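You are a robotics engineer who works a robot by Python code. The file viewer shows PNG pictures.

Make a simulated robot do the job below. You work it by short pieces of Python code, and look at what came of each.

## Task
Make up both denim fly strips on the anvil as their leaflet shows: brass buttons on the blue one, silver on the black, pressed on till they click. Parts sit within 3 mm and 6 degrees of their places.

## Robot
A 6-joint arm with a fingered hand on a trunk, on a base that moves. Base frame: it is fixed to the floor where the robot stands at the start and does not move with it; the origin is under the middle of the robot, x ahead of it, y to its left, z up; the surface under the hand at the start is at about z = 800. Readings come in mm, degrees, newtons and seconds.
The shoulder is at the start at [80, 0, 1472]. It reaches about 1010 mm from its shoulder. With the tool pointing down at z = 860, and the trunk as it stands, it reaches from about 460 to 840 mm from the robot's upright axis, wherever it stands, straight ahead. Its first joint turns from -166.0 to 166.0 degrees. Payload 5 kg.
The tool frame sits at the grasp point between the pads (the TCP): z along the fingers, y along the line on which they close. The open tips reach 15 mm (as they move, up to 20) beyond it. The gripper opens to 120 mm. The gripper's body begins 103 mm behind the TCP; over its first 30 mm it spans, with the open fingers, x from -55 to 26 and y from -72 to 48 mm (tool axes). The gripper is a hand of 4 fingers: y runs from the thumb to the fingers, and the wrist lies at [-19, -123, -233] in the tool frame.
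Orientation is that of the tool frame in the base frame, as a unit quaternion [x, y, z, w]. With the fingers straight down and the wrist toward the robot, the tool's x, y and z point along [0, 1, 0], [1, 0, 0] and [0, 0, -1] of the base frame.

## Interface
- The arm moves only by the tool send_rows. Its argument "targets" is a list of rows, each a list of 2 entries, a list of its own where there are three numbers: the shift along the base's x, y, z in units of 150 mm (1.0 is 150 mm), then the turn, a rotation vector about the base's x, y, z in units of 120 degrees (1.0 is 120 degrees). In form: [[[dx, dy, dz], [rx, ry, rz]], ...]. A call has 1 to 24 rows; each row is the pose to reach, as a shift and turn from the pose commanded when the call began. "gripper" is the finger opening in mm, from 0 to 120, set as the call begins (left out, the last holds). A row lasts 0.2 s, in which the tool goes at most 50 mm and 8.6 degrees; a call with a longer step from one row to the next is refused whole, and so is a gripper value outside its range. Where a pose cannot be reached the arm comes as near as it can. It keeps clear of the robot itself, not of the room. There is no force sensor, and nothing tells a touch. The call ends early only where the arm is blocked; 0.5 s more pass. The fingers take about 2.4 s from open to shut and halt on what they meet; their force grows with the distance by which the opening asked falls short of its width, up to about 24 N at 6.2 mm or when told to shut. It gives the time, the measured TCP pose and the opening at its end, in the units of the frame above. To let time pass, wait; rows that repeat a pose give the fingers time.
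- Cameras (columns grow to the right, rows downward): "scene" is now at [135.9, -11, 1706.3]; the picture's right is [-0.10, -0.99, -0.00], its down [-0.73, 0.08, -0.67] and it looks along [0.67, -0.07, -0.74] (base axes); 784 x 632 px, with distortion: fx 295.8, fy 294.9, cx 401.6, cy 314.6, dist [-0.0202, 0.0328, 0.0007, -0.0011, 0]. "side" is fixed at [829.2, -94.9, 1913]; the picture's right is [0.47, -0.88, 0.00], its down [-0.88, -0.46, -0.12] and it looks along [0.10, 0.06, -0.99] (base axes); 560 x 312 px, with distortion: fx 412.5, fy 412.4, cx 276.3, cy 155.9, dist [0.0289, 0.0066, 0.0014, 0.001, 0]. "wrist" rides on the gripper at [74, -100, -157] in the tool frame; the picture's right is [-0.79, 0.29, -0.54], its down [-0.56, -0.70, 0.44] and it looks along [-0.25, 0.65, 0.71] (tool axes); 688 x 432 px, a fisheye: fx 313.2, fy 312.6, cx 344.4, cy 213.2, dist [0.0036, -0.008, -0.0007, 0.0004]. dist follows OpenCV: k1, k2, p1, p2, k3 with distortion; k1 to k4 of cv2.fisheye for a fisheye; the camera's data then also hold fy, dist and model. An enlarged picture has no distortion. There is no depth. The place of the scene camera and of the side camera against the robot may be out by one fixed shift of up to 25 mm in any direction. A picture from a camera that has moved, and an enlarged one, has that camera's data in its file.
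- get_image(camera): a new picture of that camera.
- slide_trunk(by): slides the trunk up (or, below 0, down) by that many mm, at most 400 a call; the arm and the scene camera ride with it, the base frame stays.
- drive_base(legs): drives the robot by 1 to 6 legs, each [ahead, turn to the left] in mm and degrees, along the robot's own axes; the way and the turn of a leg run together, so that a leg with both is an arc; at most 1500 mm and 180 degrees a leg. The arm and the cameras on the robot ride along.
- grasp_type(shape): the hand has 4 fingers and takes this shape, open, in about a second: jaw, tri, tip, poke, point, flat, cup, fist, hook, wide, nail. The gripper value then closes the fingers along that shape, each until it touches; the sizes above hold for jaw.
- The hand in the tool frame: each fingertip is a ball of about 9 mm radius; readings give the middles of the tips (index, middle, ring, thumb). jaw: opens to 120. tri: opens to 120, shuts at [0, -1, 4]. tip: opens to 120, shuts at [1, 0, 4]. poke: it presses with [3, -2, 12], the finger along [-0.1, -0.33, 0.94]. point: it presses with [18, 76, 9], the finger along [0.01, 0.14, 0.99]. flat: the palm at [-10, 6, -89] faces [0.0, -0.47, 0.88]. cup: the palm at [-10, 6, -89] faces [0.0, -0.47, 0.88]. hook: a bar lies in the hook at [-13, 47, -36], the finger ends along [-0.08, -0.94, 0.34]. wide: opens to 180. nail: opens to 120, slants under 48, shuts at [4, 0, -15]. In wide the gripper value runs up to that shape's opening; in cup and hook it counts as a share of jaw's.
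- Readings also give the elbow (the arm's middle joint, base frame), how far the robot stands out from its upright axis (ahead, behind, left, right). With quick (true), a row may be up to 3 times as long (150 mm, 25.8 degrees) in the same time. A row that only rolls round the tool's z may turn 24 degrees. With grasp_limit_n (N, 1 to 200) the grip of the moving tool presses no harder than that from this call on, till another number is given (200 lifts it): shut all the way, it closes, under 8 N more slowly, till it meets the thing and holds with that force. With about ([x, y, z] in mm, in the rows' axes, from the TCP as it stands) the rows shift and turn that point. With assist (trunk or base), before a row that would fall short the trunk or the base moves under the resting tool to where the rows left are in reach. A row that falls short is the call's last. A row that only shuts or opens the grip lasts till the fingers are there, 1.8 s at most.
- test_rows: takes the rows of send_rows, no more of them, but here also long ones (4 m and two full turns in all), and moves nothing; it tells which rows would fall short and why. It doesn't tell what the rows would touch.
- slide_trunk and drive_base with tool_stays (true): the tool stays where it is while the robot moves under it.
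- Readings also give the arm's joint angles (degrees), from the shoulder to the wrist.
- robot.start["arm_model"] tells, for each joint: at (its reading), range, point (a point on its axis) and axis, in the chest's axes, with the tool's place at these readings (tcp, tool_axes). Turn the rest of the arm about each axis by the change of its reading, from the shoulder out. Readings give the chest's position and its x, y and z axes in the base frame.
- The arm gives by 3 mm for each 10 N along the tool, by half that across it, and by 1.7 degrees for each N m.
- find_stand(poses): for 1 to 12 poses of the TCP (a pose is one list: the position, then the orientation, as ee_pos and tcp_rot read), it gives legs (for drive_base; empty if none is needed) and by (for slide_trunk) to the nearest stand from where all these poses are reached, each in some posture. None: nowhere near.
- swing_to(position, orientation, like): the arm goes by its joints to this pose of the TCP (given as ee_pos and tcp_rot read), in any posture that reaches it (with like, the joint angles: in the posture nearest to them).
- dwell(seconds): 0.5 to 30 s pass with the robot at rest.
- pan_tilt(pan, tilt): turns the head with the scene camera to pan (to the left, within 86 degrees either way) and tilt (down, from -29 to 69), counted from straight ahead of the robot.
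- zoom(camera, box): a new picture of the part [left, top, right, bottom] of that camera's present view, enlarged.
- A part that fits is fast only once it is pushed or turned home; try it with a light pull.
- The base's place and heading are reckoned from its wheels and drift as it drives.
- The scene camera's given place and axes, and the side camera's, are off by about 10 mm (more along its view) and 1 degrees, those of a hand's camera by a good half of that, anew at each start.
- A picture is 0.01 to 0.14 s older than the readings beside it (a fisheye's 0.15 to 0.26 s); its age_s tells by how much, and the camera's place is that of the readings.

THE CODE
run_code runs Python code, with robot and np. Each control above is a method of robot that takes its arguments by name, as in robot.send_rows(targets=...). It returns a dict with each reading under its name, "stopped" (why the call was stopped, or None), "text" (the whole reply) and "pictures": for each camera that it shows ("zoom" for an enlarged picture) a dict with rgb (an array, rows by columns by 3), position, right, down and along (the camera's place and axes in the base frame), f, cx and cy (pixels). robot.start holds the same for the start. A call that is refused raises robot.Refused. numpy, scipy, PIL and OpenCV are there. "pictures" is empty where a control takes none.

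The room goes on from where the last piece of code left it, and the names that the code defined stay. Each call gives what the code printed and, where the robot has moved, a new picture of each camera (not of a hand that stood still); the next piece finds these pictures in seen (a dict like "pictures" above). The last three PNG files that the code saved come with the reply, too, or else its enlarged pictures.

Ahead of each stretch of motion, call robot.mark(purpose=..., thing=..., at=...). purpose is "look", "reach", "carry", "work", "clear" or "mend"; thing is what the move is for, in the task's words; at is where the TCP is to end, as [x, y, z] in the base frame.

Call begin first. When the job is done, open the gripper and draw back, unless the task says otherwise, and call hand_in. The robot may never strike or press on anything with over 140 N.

Request:
begin()

```text
The code runs in /workdir/runs/start0.
time: 0.0
ee_pos: [502.4, -321.7, 1154.2]
tcp_rot: [0.707, 0.707, 0.001, -0.001]
width: 119.5
shape: jaw
fingertips: [[7.4, 68.1, 4.3], [-14.0, 69.0, 5.4], [-35.9, 69.3, 0.1], [0.1, -69.1, 1.9]]
joint angles: [48.7, 28.1, 0.0, 116.8, 29.9, -115.2, -28.5]
elbow: [227.9, -168.8, 1132.2]
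trunk travel left (down, up): [-752.0, 88.0]
robot x, y, heading: [1.7, 0.6, 0.0]
stands out: [594.0, 296.0, 338.0, 395.0]
chest position: [-0.5, -0.9, 1472.3]
chest axes: [[1.0, 0.0, -0.0001], [0.0, 1.0, 0.0001], [0.0001, -0.0001, 1.0]]
head pan, tilt: [-5.8, 47.6]
at 0 s; pictures: scene, wrist, side
```

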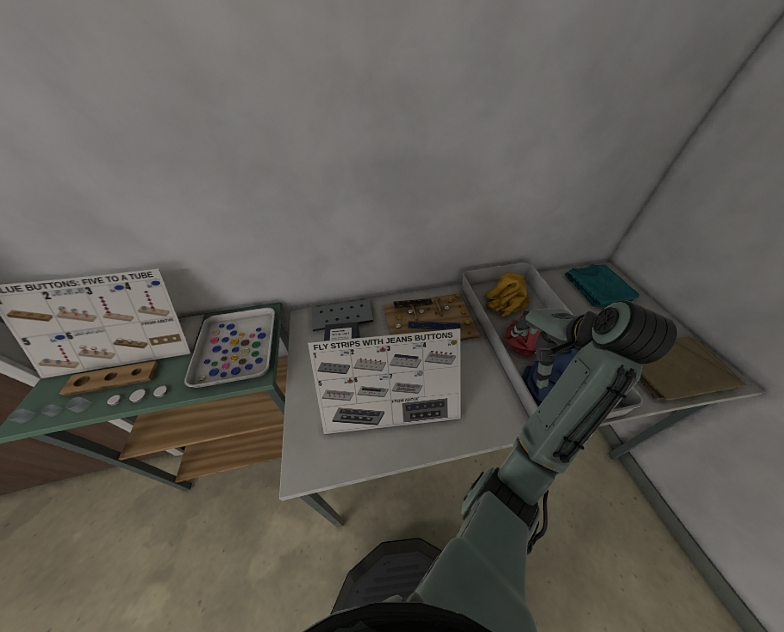

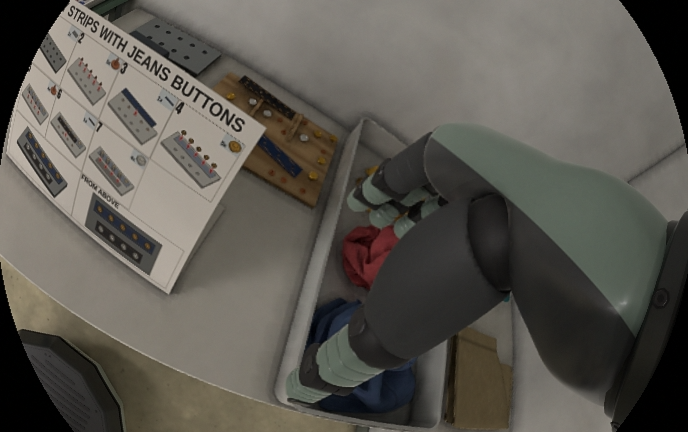

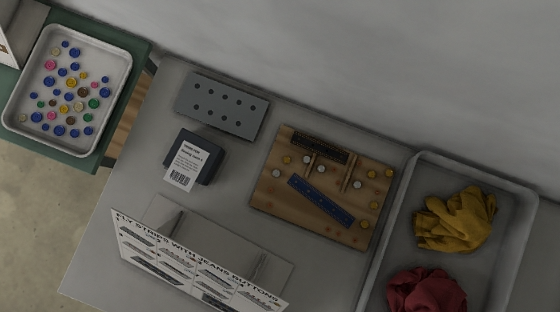

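```python
r=robot.zoom(camera="scene",box=[300,320,470,440])
from PIL import Image
Image.fromarray(r['pictures']['zoom']['rgb']).save('a.png')
print(r['text'])
r=robot.zoom(camera="side",box=[240,110,410,260])
Image.fromarray(r['pictures']['zoom']['rgb']).save('b.png')
r=robot.zoom(camera="side",box=[150,55,290,200])
Image.fromarray(r['pictures']['zoom']['rgb']).save('c.png')
print(robot.start.keys())
print(robot.start['arm_model'])
```

```text
4.60 times; it has an f, cx and cy of its own
dict_keys(['stopped', 'text', 'time', 'ee_pos', 'tcp_rot', 'width', 'shape', 'fingertips', 'joint angles', 'elbow', 'trunk travel left (down, up)', 'robot x, y, heading', 'stands out', 'chest position', 'chest axes', 'head pan, tilt', 'pictures', 'arm_model'])
{'at': [48.7, 28.09, 0.0, 116.82, 29.94, -115.17, -28.53], 'range': [[-164.0, 164.0], [-66.0, 124.0], [0.0, 0.0], [2.0, 147.0], [-164.0, 164.0], [-115.0, 115.0], [-172.0, 172.0]], 'point': [[79.9, 0.2, 105.1], [79.9, 0.2, 0.1], [117.9, -43.0, -107.7], [229.0, -169.5, -340.8], [291.2, -240.3, -274.1], [378.8, -340.1, -84.9], [421.0, -340.1, -140.9]], 'axis': [[0.0001, -0.0001, -1.0], [-0.7512, -0.66, 0.0], [0.0, 0.0, 0.0], [-0.7512, -0.66, 0.0], [0.3794, -0.4318, 0.8183], [-0.3814, -0.8788, -0.2868], [0.6016, -0.0004, -0.7988]], 'slides': [False, False, False, False, False, False, False], 'tcp': [501.7, -320.8, -318.0], 'tool_axes': [[0.0, 1.0, -0.0005], [1.0, 0.0, -0.0003], [-0.0003, -0.0005, -1.0]]}
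at 0 s; pictures: a.png, b.png, c.png
```

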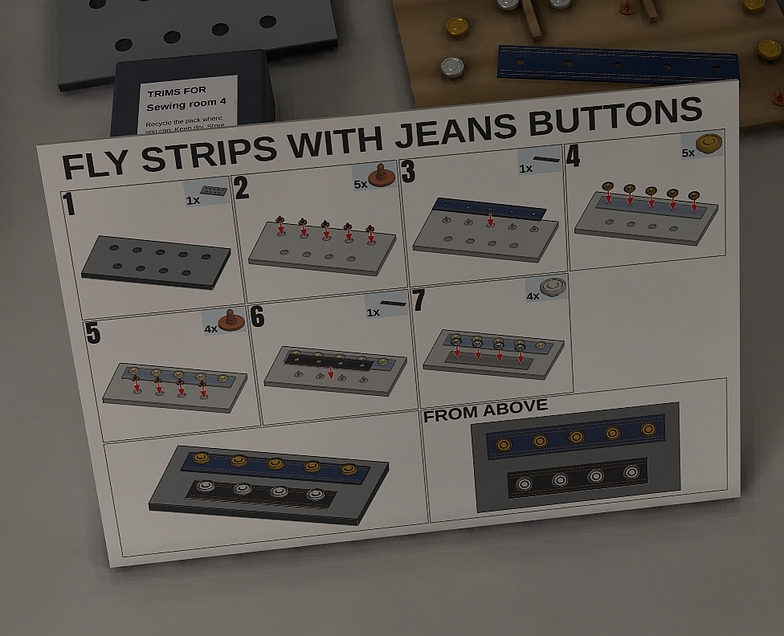

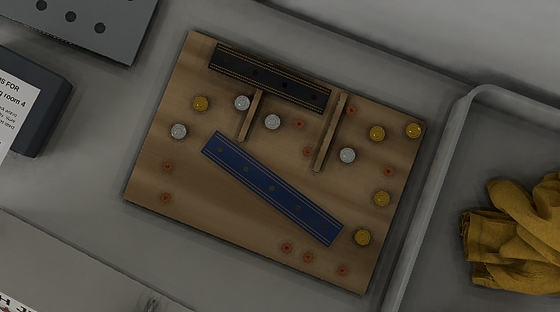

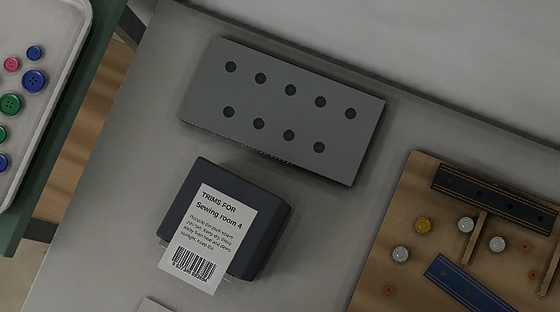

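```python
def Z(cam,box,name,scale=1):
    r=robot.zoom(camera=cam,box=box)
    p=r['pictures']['zoom']
    im=Image.fromarray(p['rgb'])
    if scale!=1: im=im.resize((int(im.width*scale),int(im.height*scale)),Image.LANCZOS)
    im.save(name)
    return p
p=Z("scene",[310,335,400,400],'a.png',1.5)
p=Z("scene",[375,330,465,400],'b.png',1.5)
p=Z("scene",[375,280,485,350],'c.png',1.5)
print({k:v for k,v in p.items() if k!='rgb'})
```

```text
{'position': array([ 135.9,  -11. , 1706.3]), 'right': array([-1.018e-01, -9.948e-01, -1.000e-04]), 'down': array([-0.7342,  0.0752, -0.6748]), 'along': array([ 0.6713, -0.0686, -0.738 ]), 'f': 2105.2, 'cx': 189.0, 'cy': 315.5, 'age_s': 0.02}
at 0 s; pictures: a.png, b.png, c.png
```

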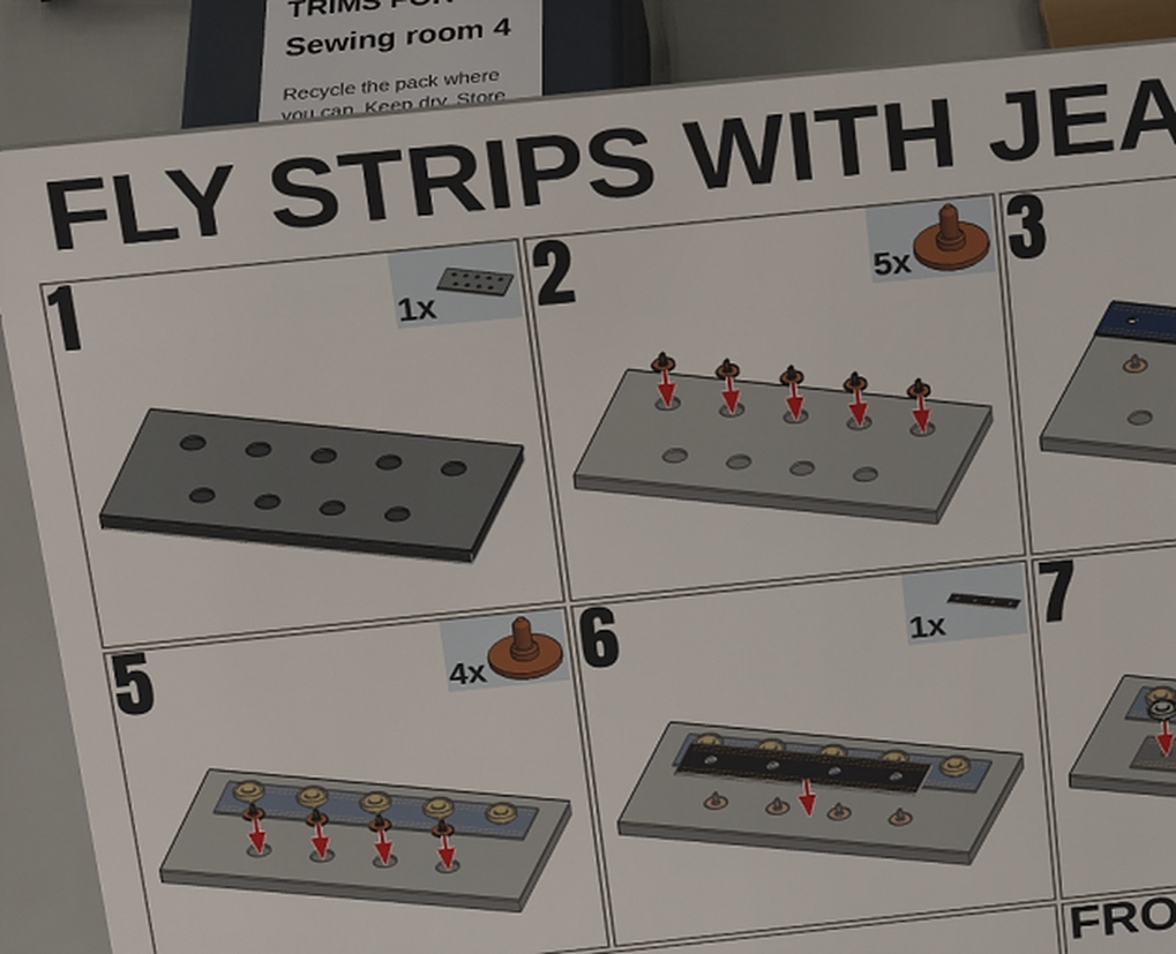

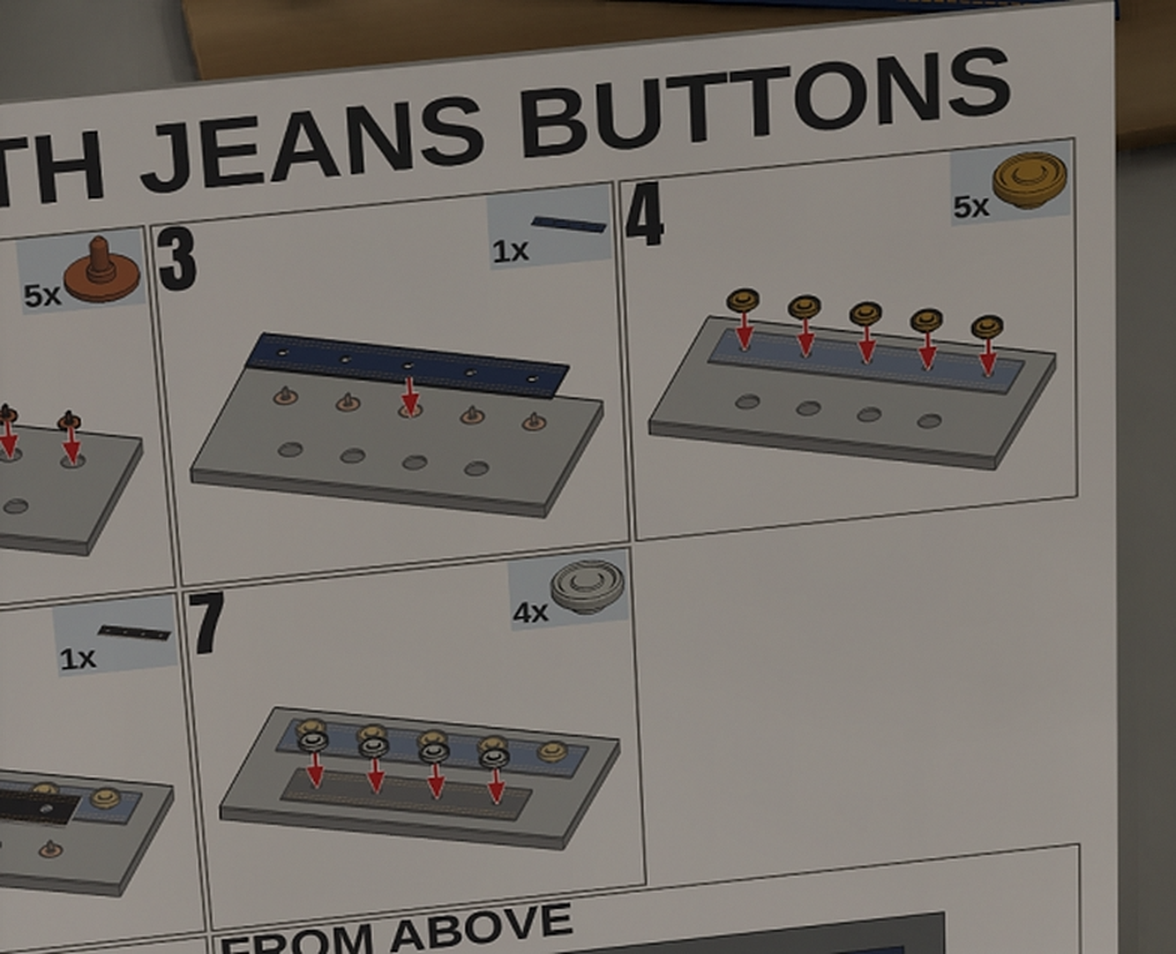

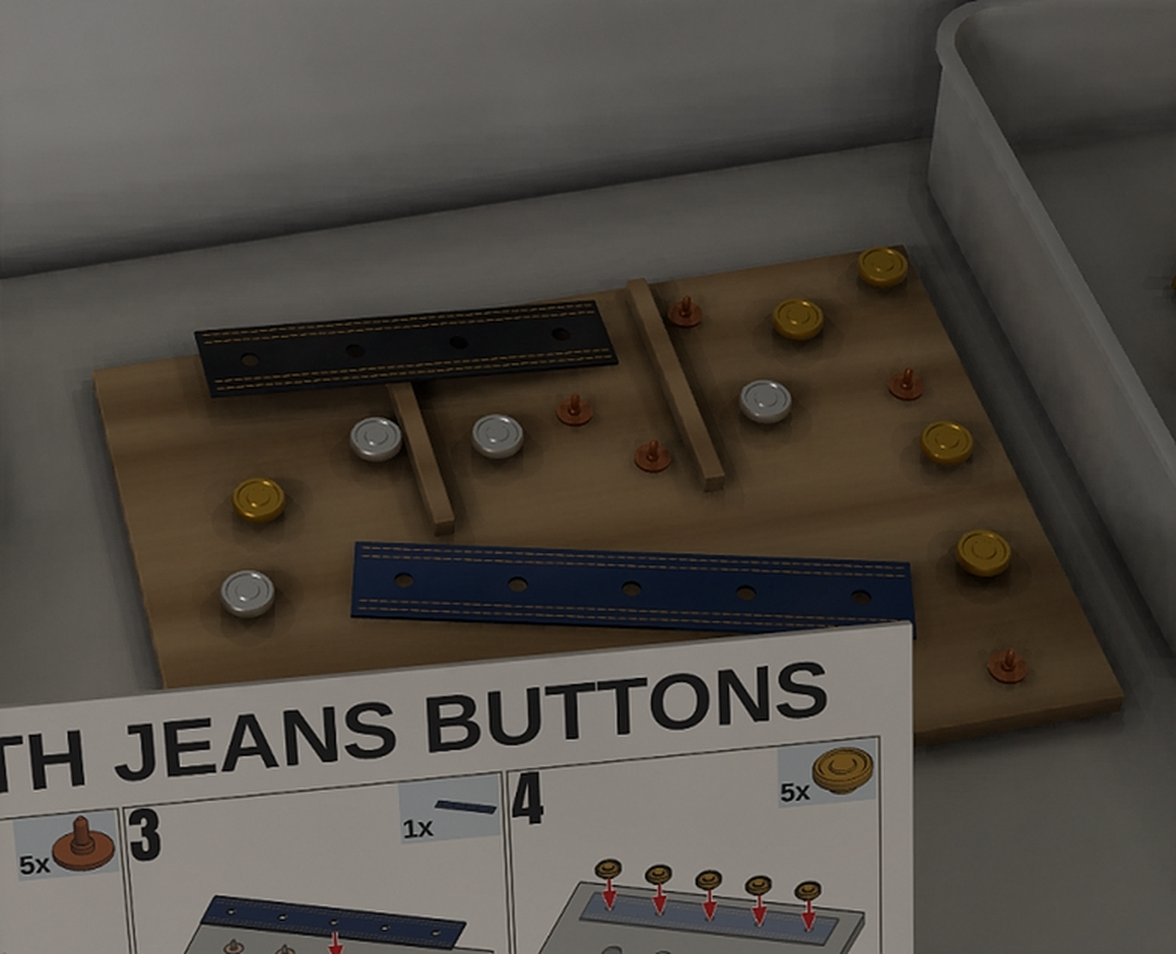

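```python
p=Z("scene",[385,288,440,322],'a.png',1.5)
p=Z("side",[270,115,363,180],'b.png',2.2)
p=Z("side",[320,140,405,200],'c.png',2.2)
```

```text
at 0 s; pictures: a.png, b.png, c.png
```

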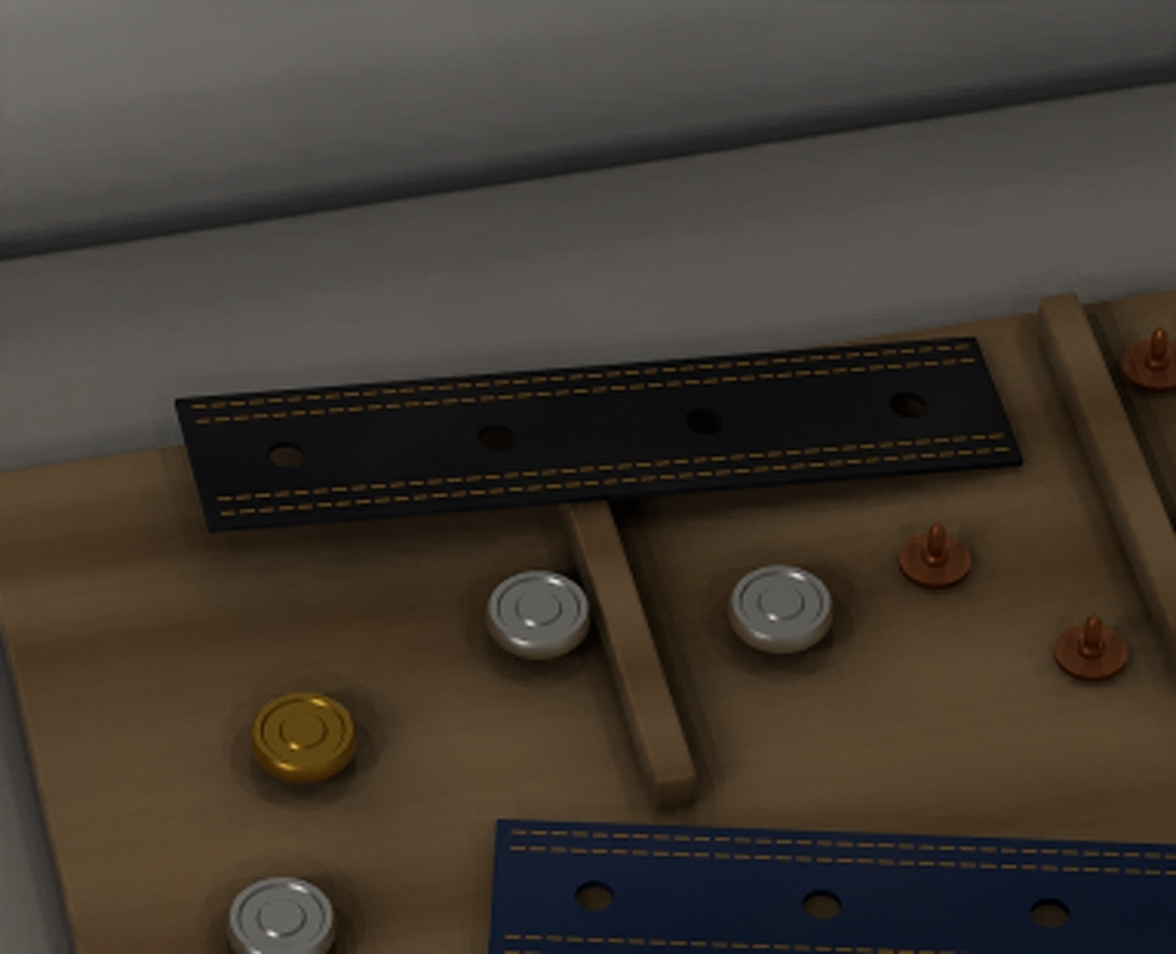

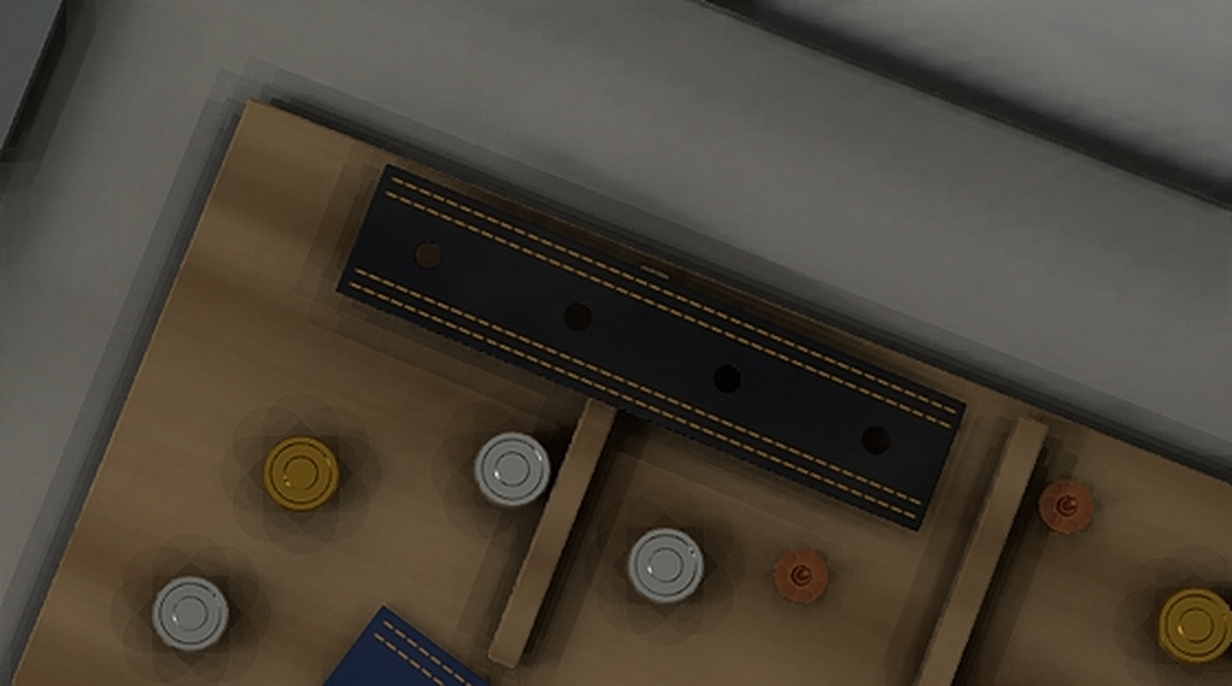

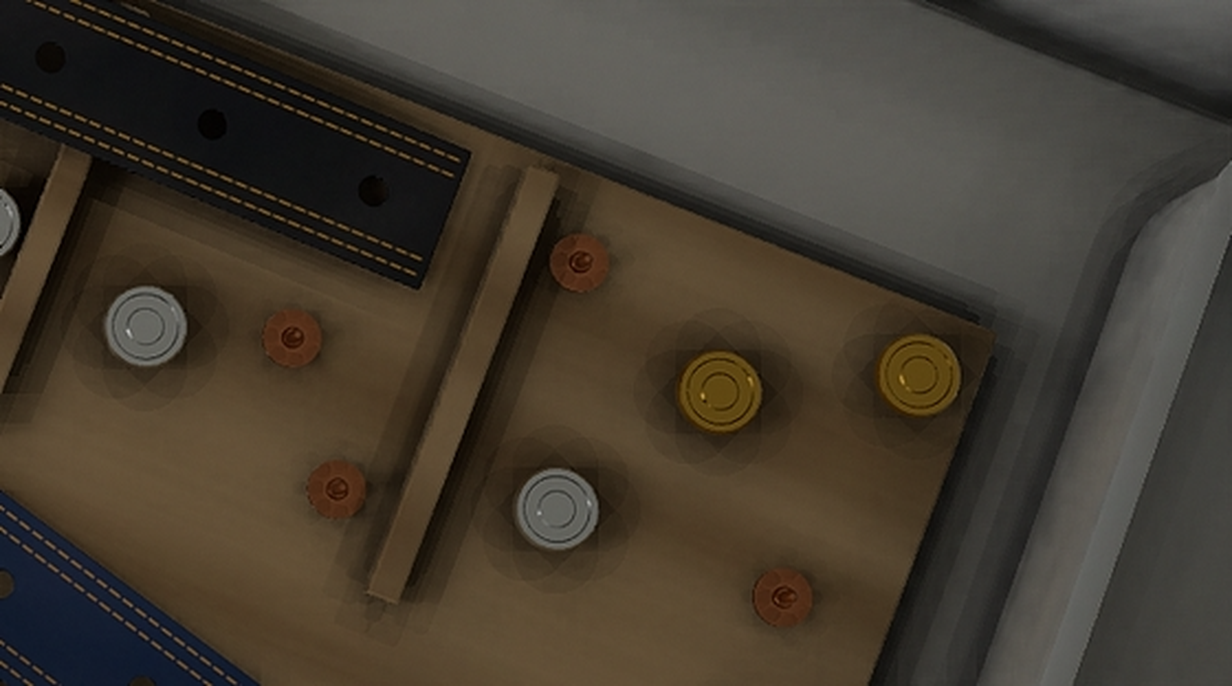

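```python
import cv2, json, pickle
from scipy.spatial.transform import Rotation as Rot
np.set_printoptions(precision=2,suppress=True,linewidth=150)
S0=robot.start['pictures']
for k,v in S0.items(): print(k,{a:b for a,b in v.items() if a!='rgb'})
def ray(p,uv):
    uv=np.atleast_2d(np.array(uv,float))
    K=np.array([[p['f'],0,p['cx']],[0,p.get('fy',p['f']),p['cy']],[0,0,1]])
    if p.get('dist') is not None and 'model' in p:
        if 'fish' in p['model']:
            n=cv2.fisheye.undistortPoints(uv.reshape(-1,1,2),K,np.array(p['dist'],float)[:4]).reshape(-1,2)
        else:
            n=cv2.undistortPoints(uv.reshape(-1,1,2),K,np.array(p['dist'],float)).reshape(-1,2)
    else:
        n=(uv-[p['cx'],p['cy']])/[K[0,0],K[1,1]]
    d=n[:,:1]*np.array(p['right'])+n[:,1:]*np.array(p['down'])+np.array(p['along'])
    return d/np.linalg.norm(d,axis=1,keepdims=True)
def onz(p,uv,z):
    d=ray(p,uv); o=np.array(p['position'])
    return o+d*((z-o[2])/d[:,2:3])
def tri(ps,uvs):
    A=np.zeros((3,3));b=np.zeros(3);L=[]
    for p,uv in zip(ps,uvs):
        d=ray(p,uv)[0];o=np.array(p['position']);M=np.eye(3)-np.outer(d,d);A+=M;b+=M@o;L.append((M,o))
    X=np.linalg.solve(A,b)
    return X,[round(float(np.linalg.norm(M@(X-o))),2) for M,o in L]
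sc,sd=S0['scene'],S0['side']
print('table front-left',onz(sc,[280,498],800),onz(sd,[57,291],800))
print('table front mid',onz(sc,[510,446],800), 'right',onz(sc,[765,393],800))
print('table back-left',onz(sc,[290,308],800),onz(sd,[165,56],800))
print('leaflet TL',tri([sc,sd],[[308,343],[111,208]]))
print('leaflet TR',tri([sc,sd],[[461,328],[289,304]]))
print('leaflet BL',onz(sc,[323,433],800),'BR',onz(sc,[461,418],800))
print('board corners',onz(sd,[[281,123],[396,167],[366,255],[249,205]],808))
print('anvil corners',onz(sd,[[190,71],[270,101],[254,143],[173,109]],812))
print('tub',onz(sd,[[415,152],[360,305]],880))
```

```text
scene {'position': array([ 135.9,  -11. , 1706.3]), 'right': array([-0.1 , -0.99, -0.  ]), 'down': array([-0.73,  0.08, -0.67]), 'along': array([ 0.67, -0.07, -0.74]), 'f': 295.8, 'cx': 401.6, 'cy': 314.6, 'fy': 294.9, 'dist': array([-0.02,  0.03,  0.  , -0.  ,  0.  ]), 'model': 'radial', 'age_s': 0.02}
wrist {'position': array([ 401.8, -247. , 1311.6]), 'right': array([ 0.29, -0.79,  0.54]), 'down': array([-0.7 , -0.56, -0.44]), 'along': array([ 0.65, -0.25, -0.71]), 'f': 313.2, 'cx': 344.4, 'cy': 213.2, 'fy': 312.6, 'dist': array([ 0.  , -0.01, -0.  ,  0.  ]), 'model': 'fisheye', 'age_s': 0.192}
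side {'position': array([ 829.2,  -94.9, 1913. ]), 'right': array([ 0.47, -0.88,  0.  ]), 'down': array([-0.88, -0.46, -0.12]), 'along': array([ 0.1 ,  0.06, -0.99]), 'f': 412.5, 'cx': 276.3, 'cy': 155.9, 'fy': 412.4, 'dist': array([0.03, 0.01, 0.  , 0.  , 0.  ]), 'model': 'radial', 'age_s': 0.095}
table front-left [[337.23 291.49 800.  ]] [[370.88 305.   800.  ]]
table front mid [[ 402.5  -360.71  800.  ]] right [[  497.92 -1233.32   800.  ]]
table back-left [[1046.59  371.95  800.  ]] [[1050.01  372.89  800.  ]]
leaflet TL (array([ 663.01,  204.17, 1038.97]), [4.19, 4.19])
leaflet TR (array([ 663.55, -222.99, 1050.66]), [13.93, 13.93])
leaflet BL [[497.96 192.11 800.  ]] BR [[ 501.01 -236.48  800.  ]]
board corners [[1031.41   -2.67  808.  ]
 [1068.88 -331.13  808.  ]
 [ 824.38 -362.2   808.  ]
 [ 795.47  -30.6   808.  ]]
anvil corners [[1042.58  286.23  812.  ]
 [1070.74   52.01  812.  ]
 [ 948.12   35.89  812.  ]
 [ 927.79  275.02  812.  ]]
tub [[1109.59 -341.2   880.  ]
 [ 712.78 -383.5   880.  ]]
at 0 s; pictures: none, as the robot has not moved
```

```python
p=Z("scene",[460,280,700,480],'a.png',1.4)
p=Z("scene",[260,420,560,632],'b.png',1.4)
p=Z("scene",[270,270,400,360],'c.png',1.4)
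```

```text
at 0 s; pictures: a.png, b.png, c.png
```

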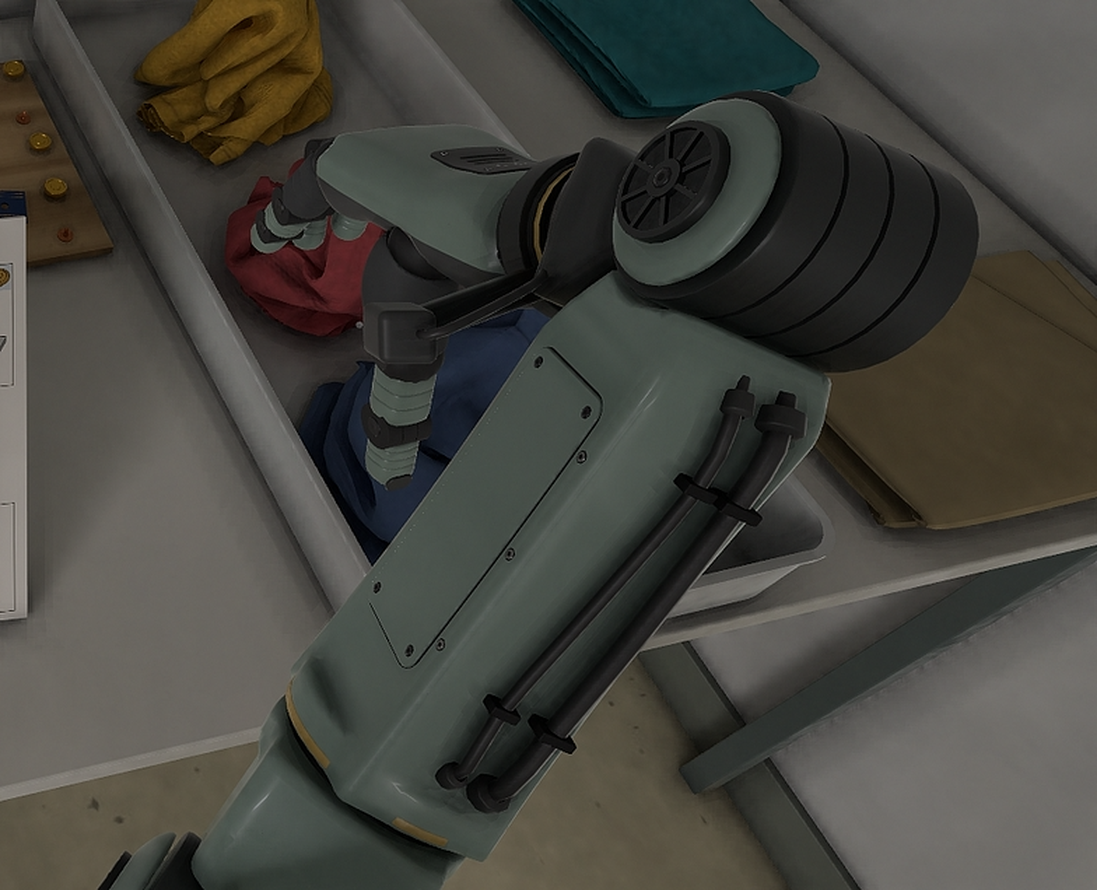

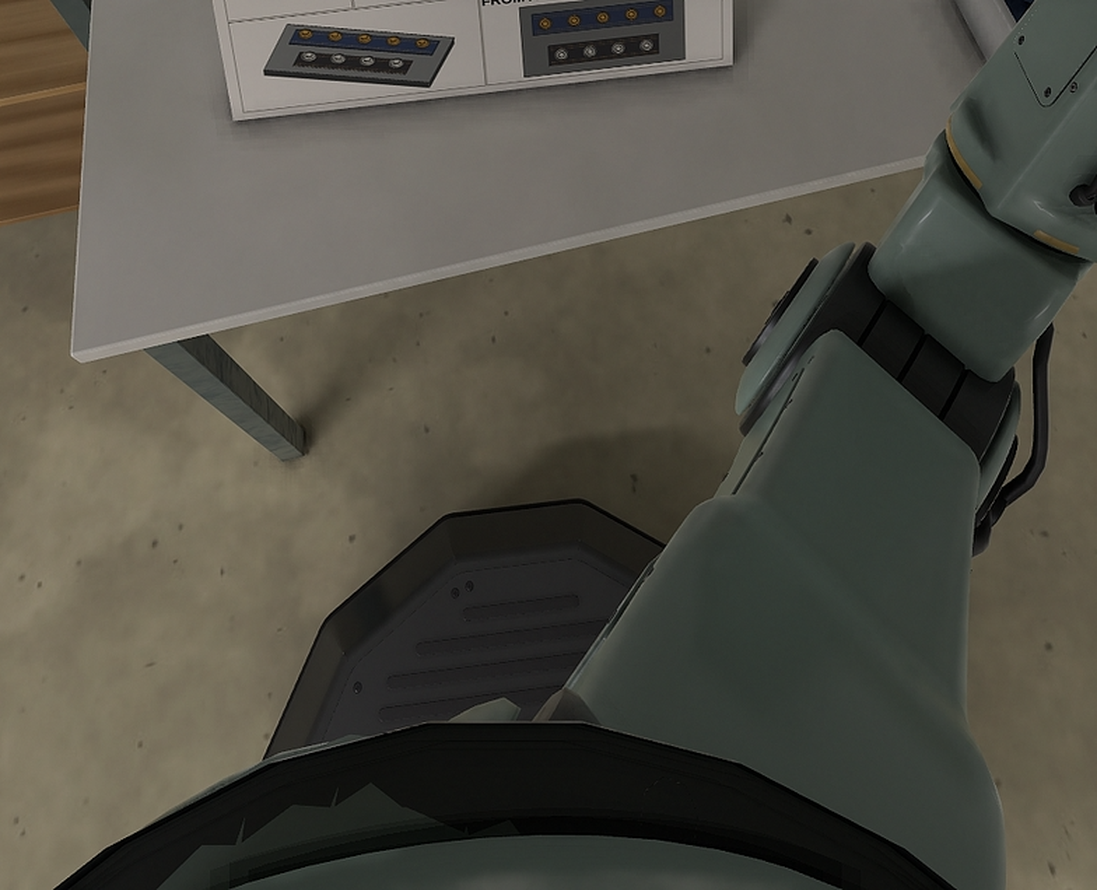

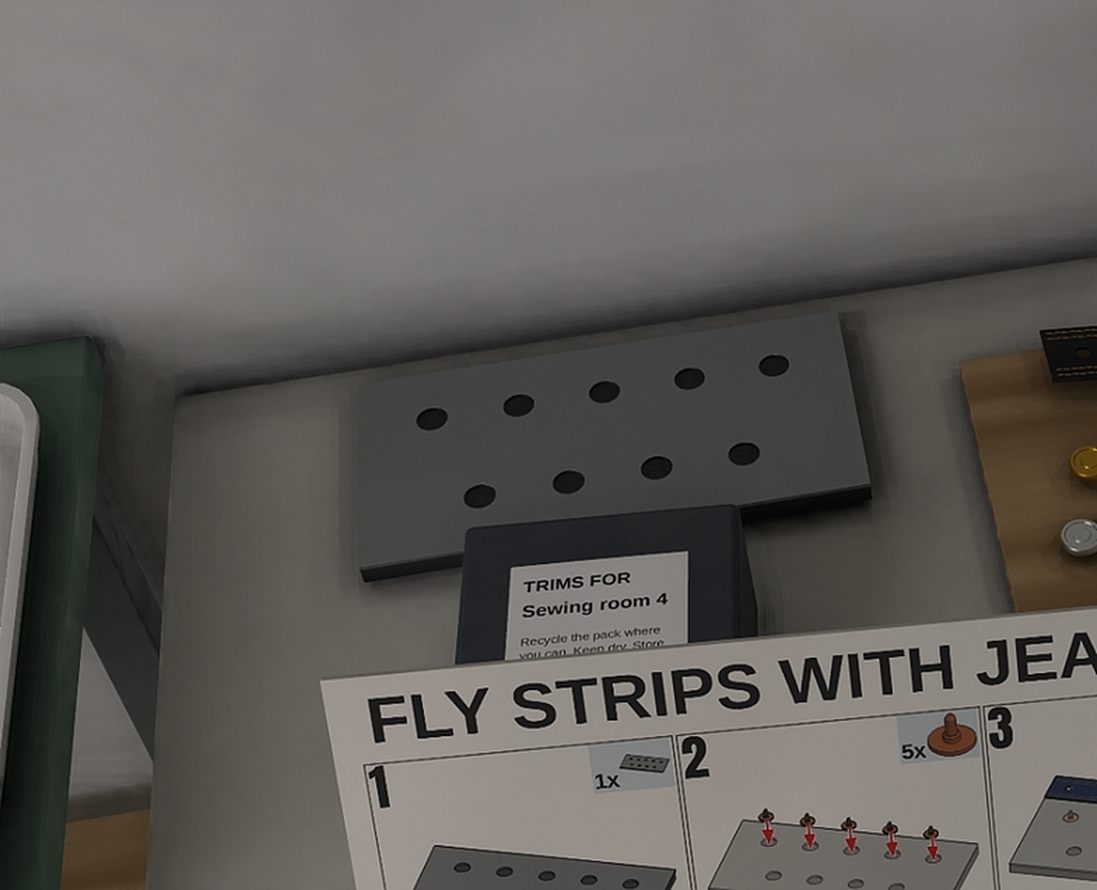

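```python
import os
def zoom(cam,box):
    r=robot.zoom(camera=cam,box=[float(b) for b in box]); return r['pictures']['zoom']
def save(p,name,scale=1.0,gain=1.0):
    a=p['rgb'] if isinstance(p,dict) else p
    a=np.clip(a.astype(float)*gain,0,255).astype(np.uint8)
    im=Image.fromarray(a)
    if scale!=1: im=im.resize((int(im.width*scale),int(im.height*scale)),Image.LANCZOS)
    im.save(name)
def proj(p,X):
    X=np.atleast_2d(np.array(X,float))-np.array(p['position'])
    c=np.stack([X@np.array(p['right']),X@np.array(p['down']),X@np.array(p['along'])],1)
    K=np.array([[p['f'],0,p['cx']],[0,p.get('fy',p['f']),p['cy']],[0,0,1]])
    if 'model' in p and p.get('dist') is not None:
        if 'fish' in p['model']:
            return cv2.fisheye.projectPoints(c.reshape(-1,1,3),np.zeros(3),np.zeros(3),K,np.array(p['dist'],float)[:4])[0].reshape(-1,2)
        return cv2.projectPoints(c.reshape(-1,1,3),np.zeros(3),np.zeros(3),K,np.array(p['dist'],float))[0].reshape(-1,2)
    return c[:,:2]/c[:,2:]*[K[0,0],K[1,1]]+[p['cx'],p['cy']]
def ortho(ps,x0,x1,y0,y1,z,res=0.25):
    # image: up = +x, left = +y
    xs=np.arange(x1,x0,-res); ys=np.arange(y1,y0,-res)
    Y,X=np.meshgrid(ys,xs); P=np.stack([X.ravel(),Y.ravel(),np.full(X.size,z)],1)
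    out=np.zeros((X.shape[0],X.shape[1],3)); W=np.zeros(X.shape)
    for p in ps:
        uv=proj(p,P).astype(np.float32); h,w=p['rgb'].shape[:2]
        u=uv[:,0].reshape(X.shape); v=uv[:,1].reshape(X.shape)
        wt=np.clip(np.minimum(np.minimum(u-2,w-3-u),np.minimum(v-2,h-3-v)),0,20)
        out+=cv2.remap(p['rgb'],u,v,cv2.INTER_CUBIC)*wt[...,None]; W+=wt
    return (out/np.maximum(W,1e-6)[...,None]).astype(np.uint8)
def side_tiles(x0=160,x1=410,y0=55,y1=270):
    T=[]
    for u in np.arange(x0,x1,84):
        for v in np.arange(y0,y1,45):
            T.append(zoom('side',[u,v,u+93,v+52]))
    return T
ST0=side_tiles()
print(len(ST0),{k:v for k,v in ST0[0].items() if k!='rgb'},ST0[0]['rgb'].shape)
o=ortho(ST0,770,1110,-390,320,810,0.5); save(o,'a.png',gain=1.5)
pw=zoom('wrist',[110,10,360,220]); save(pw,'b.png',1.6,1.4)
print({k:v for k,v in pw.items() if k!='rgb'})
```

```text
15 {'position': array([ 829.2,  -94.9, 1913. ]), 'right': array([ 0.47, -0.88,  0.  ]), 'down': array([-0.88, -0.46, -0.12]), 'along': array([ 0.1 ,  0.06, -0.99]), 'f': 2476.3, 'cx': 698.4, 'cy': 605.4, 'age_s': 0.095} (312, 560, 3)
{'position': array([ 401.8, -247. , 1311.6]), 'right': array([ 0.29, -0.79,  0.54]), 'down': array([-0.7 , -0.56, -0.44]), 'along': array([ 0.65, -0.25, -0.71]), 'f': 562.4, 'cx': 655.2, 'cy': 620.9, 'age_s': 0.192}
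at 0 s; pictures: a.png, b.png
```

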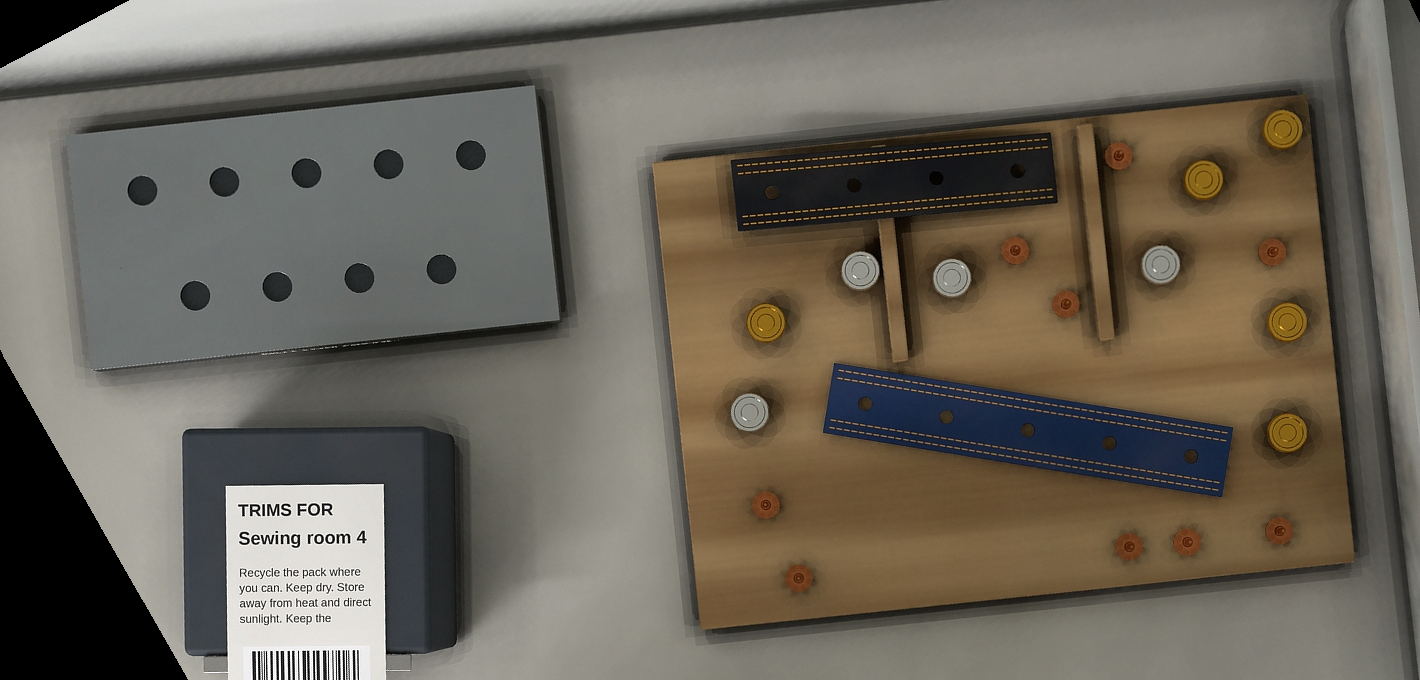

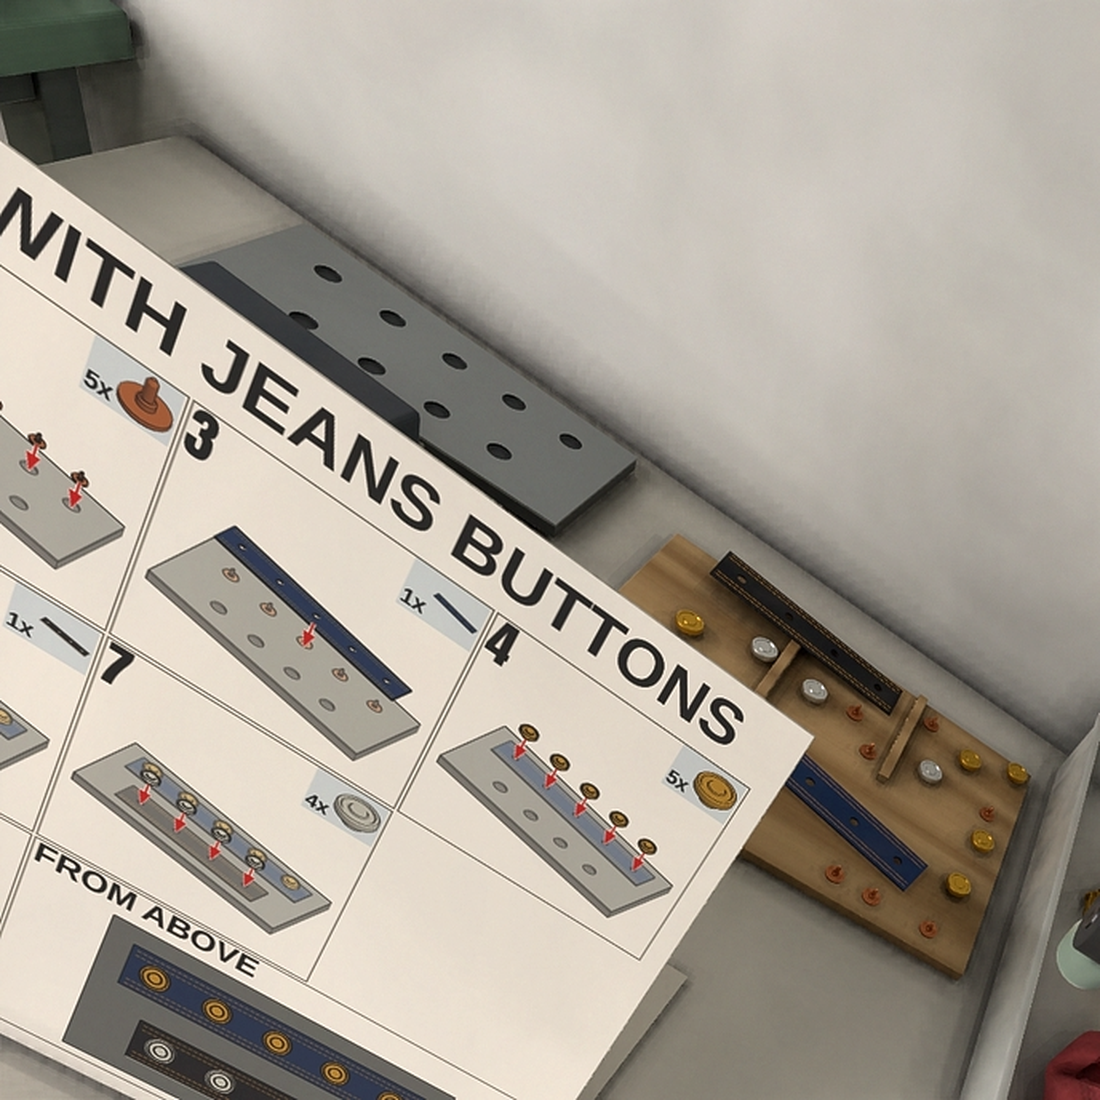

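```python
A1=Z("scene",[440,250,560,345],'a.png',1.4)
A2=zoom("side",[345,135,560,312]); save(A2,'b.png',2.5,1.4)
A3=zoom("wrist",[270,90,400,220]); save(A3,'c.png',1.4,1.4)
print(A1['rgb'].shape,A2['rgb'].shape,A3['rgb'].shape)
```

```text
(636, 784, 3) (312, 560, 3) (688, 688, 3)
at 0 s; pictures: a.png, b.png, c.png
```

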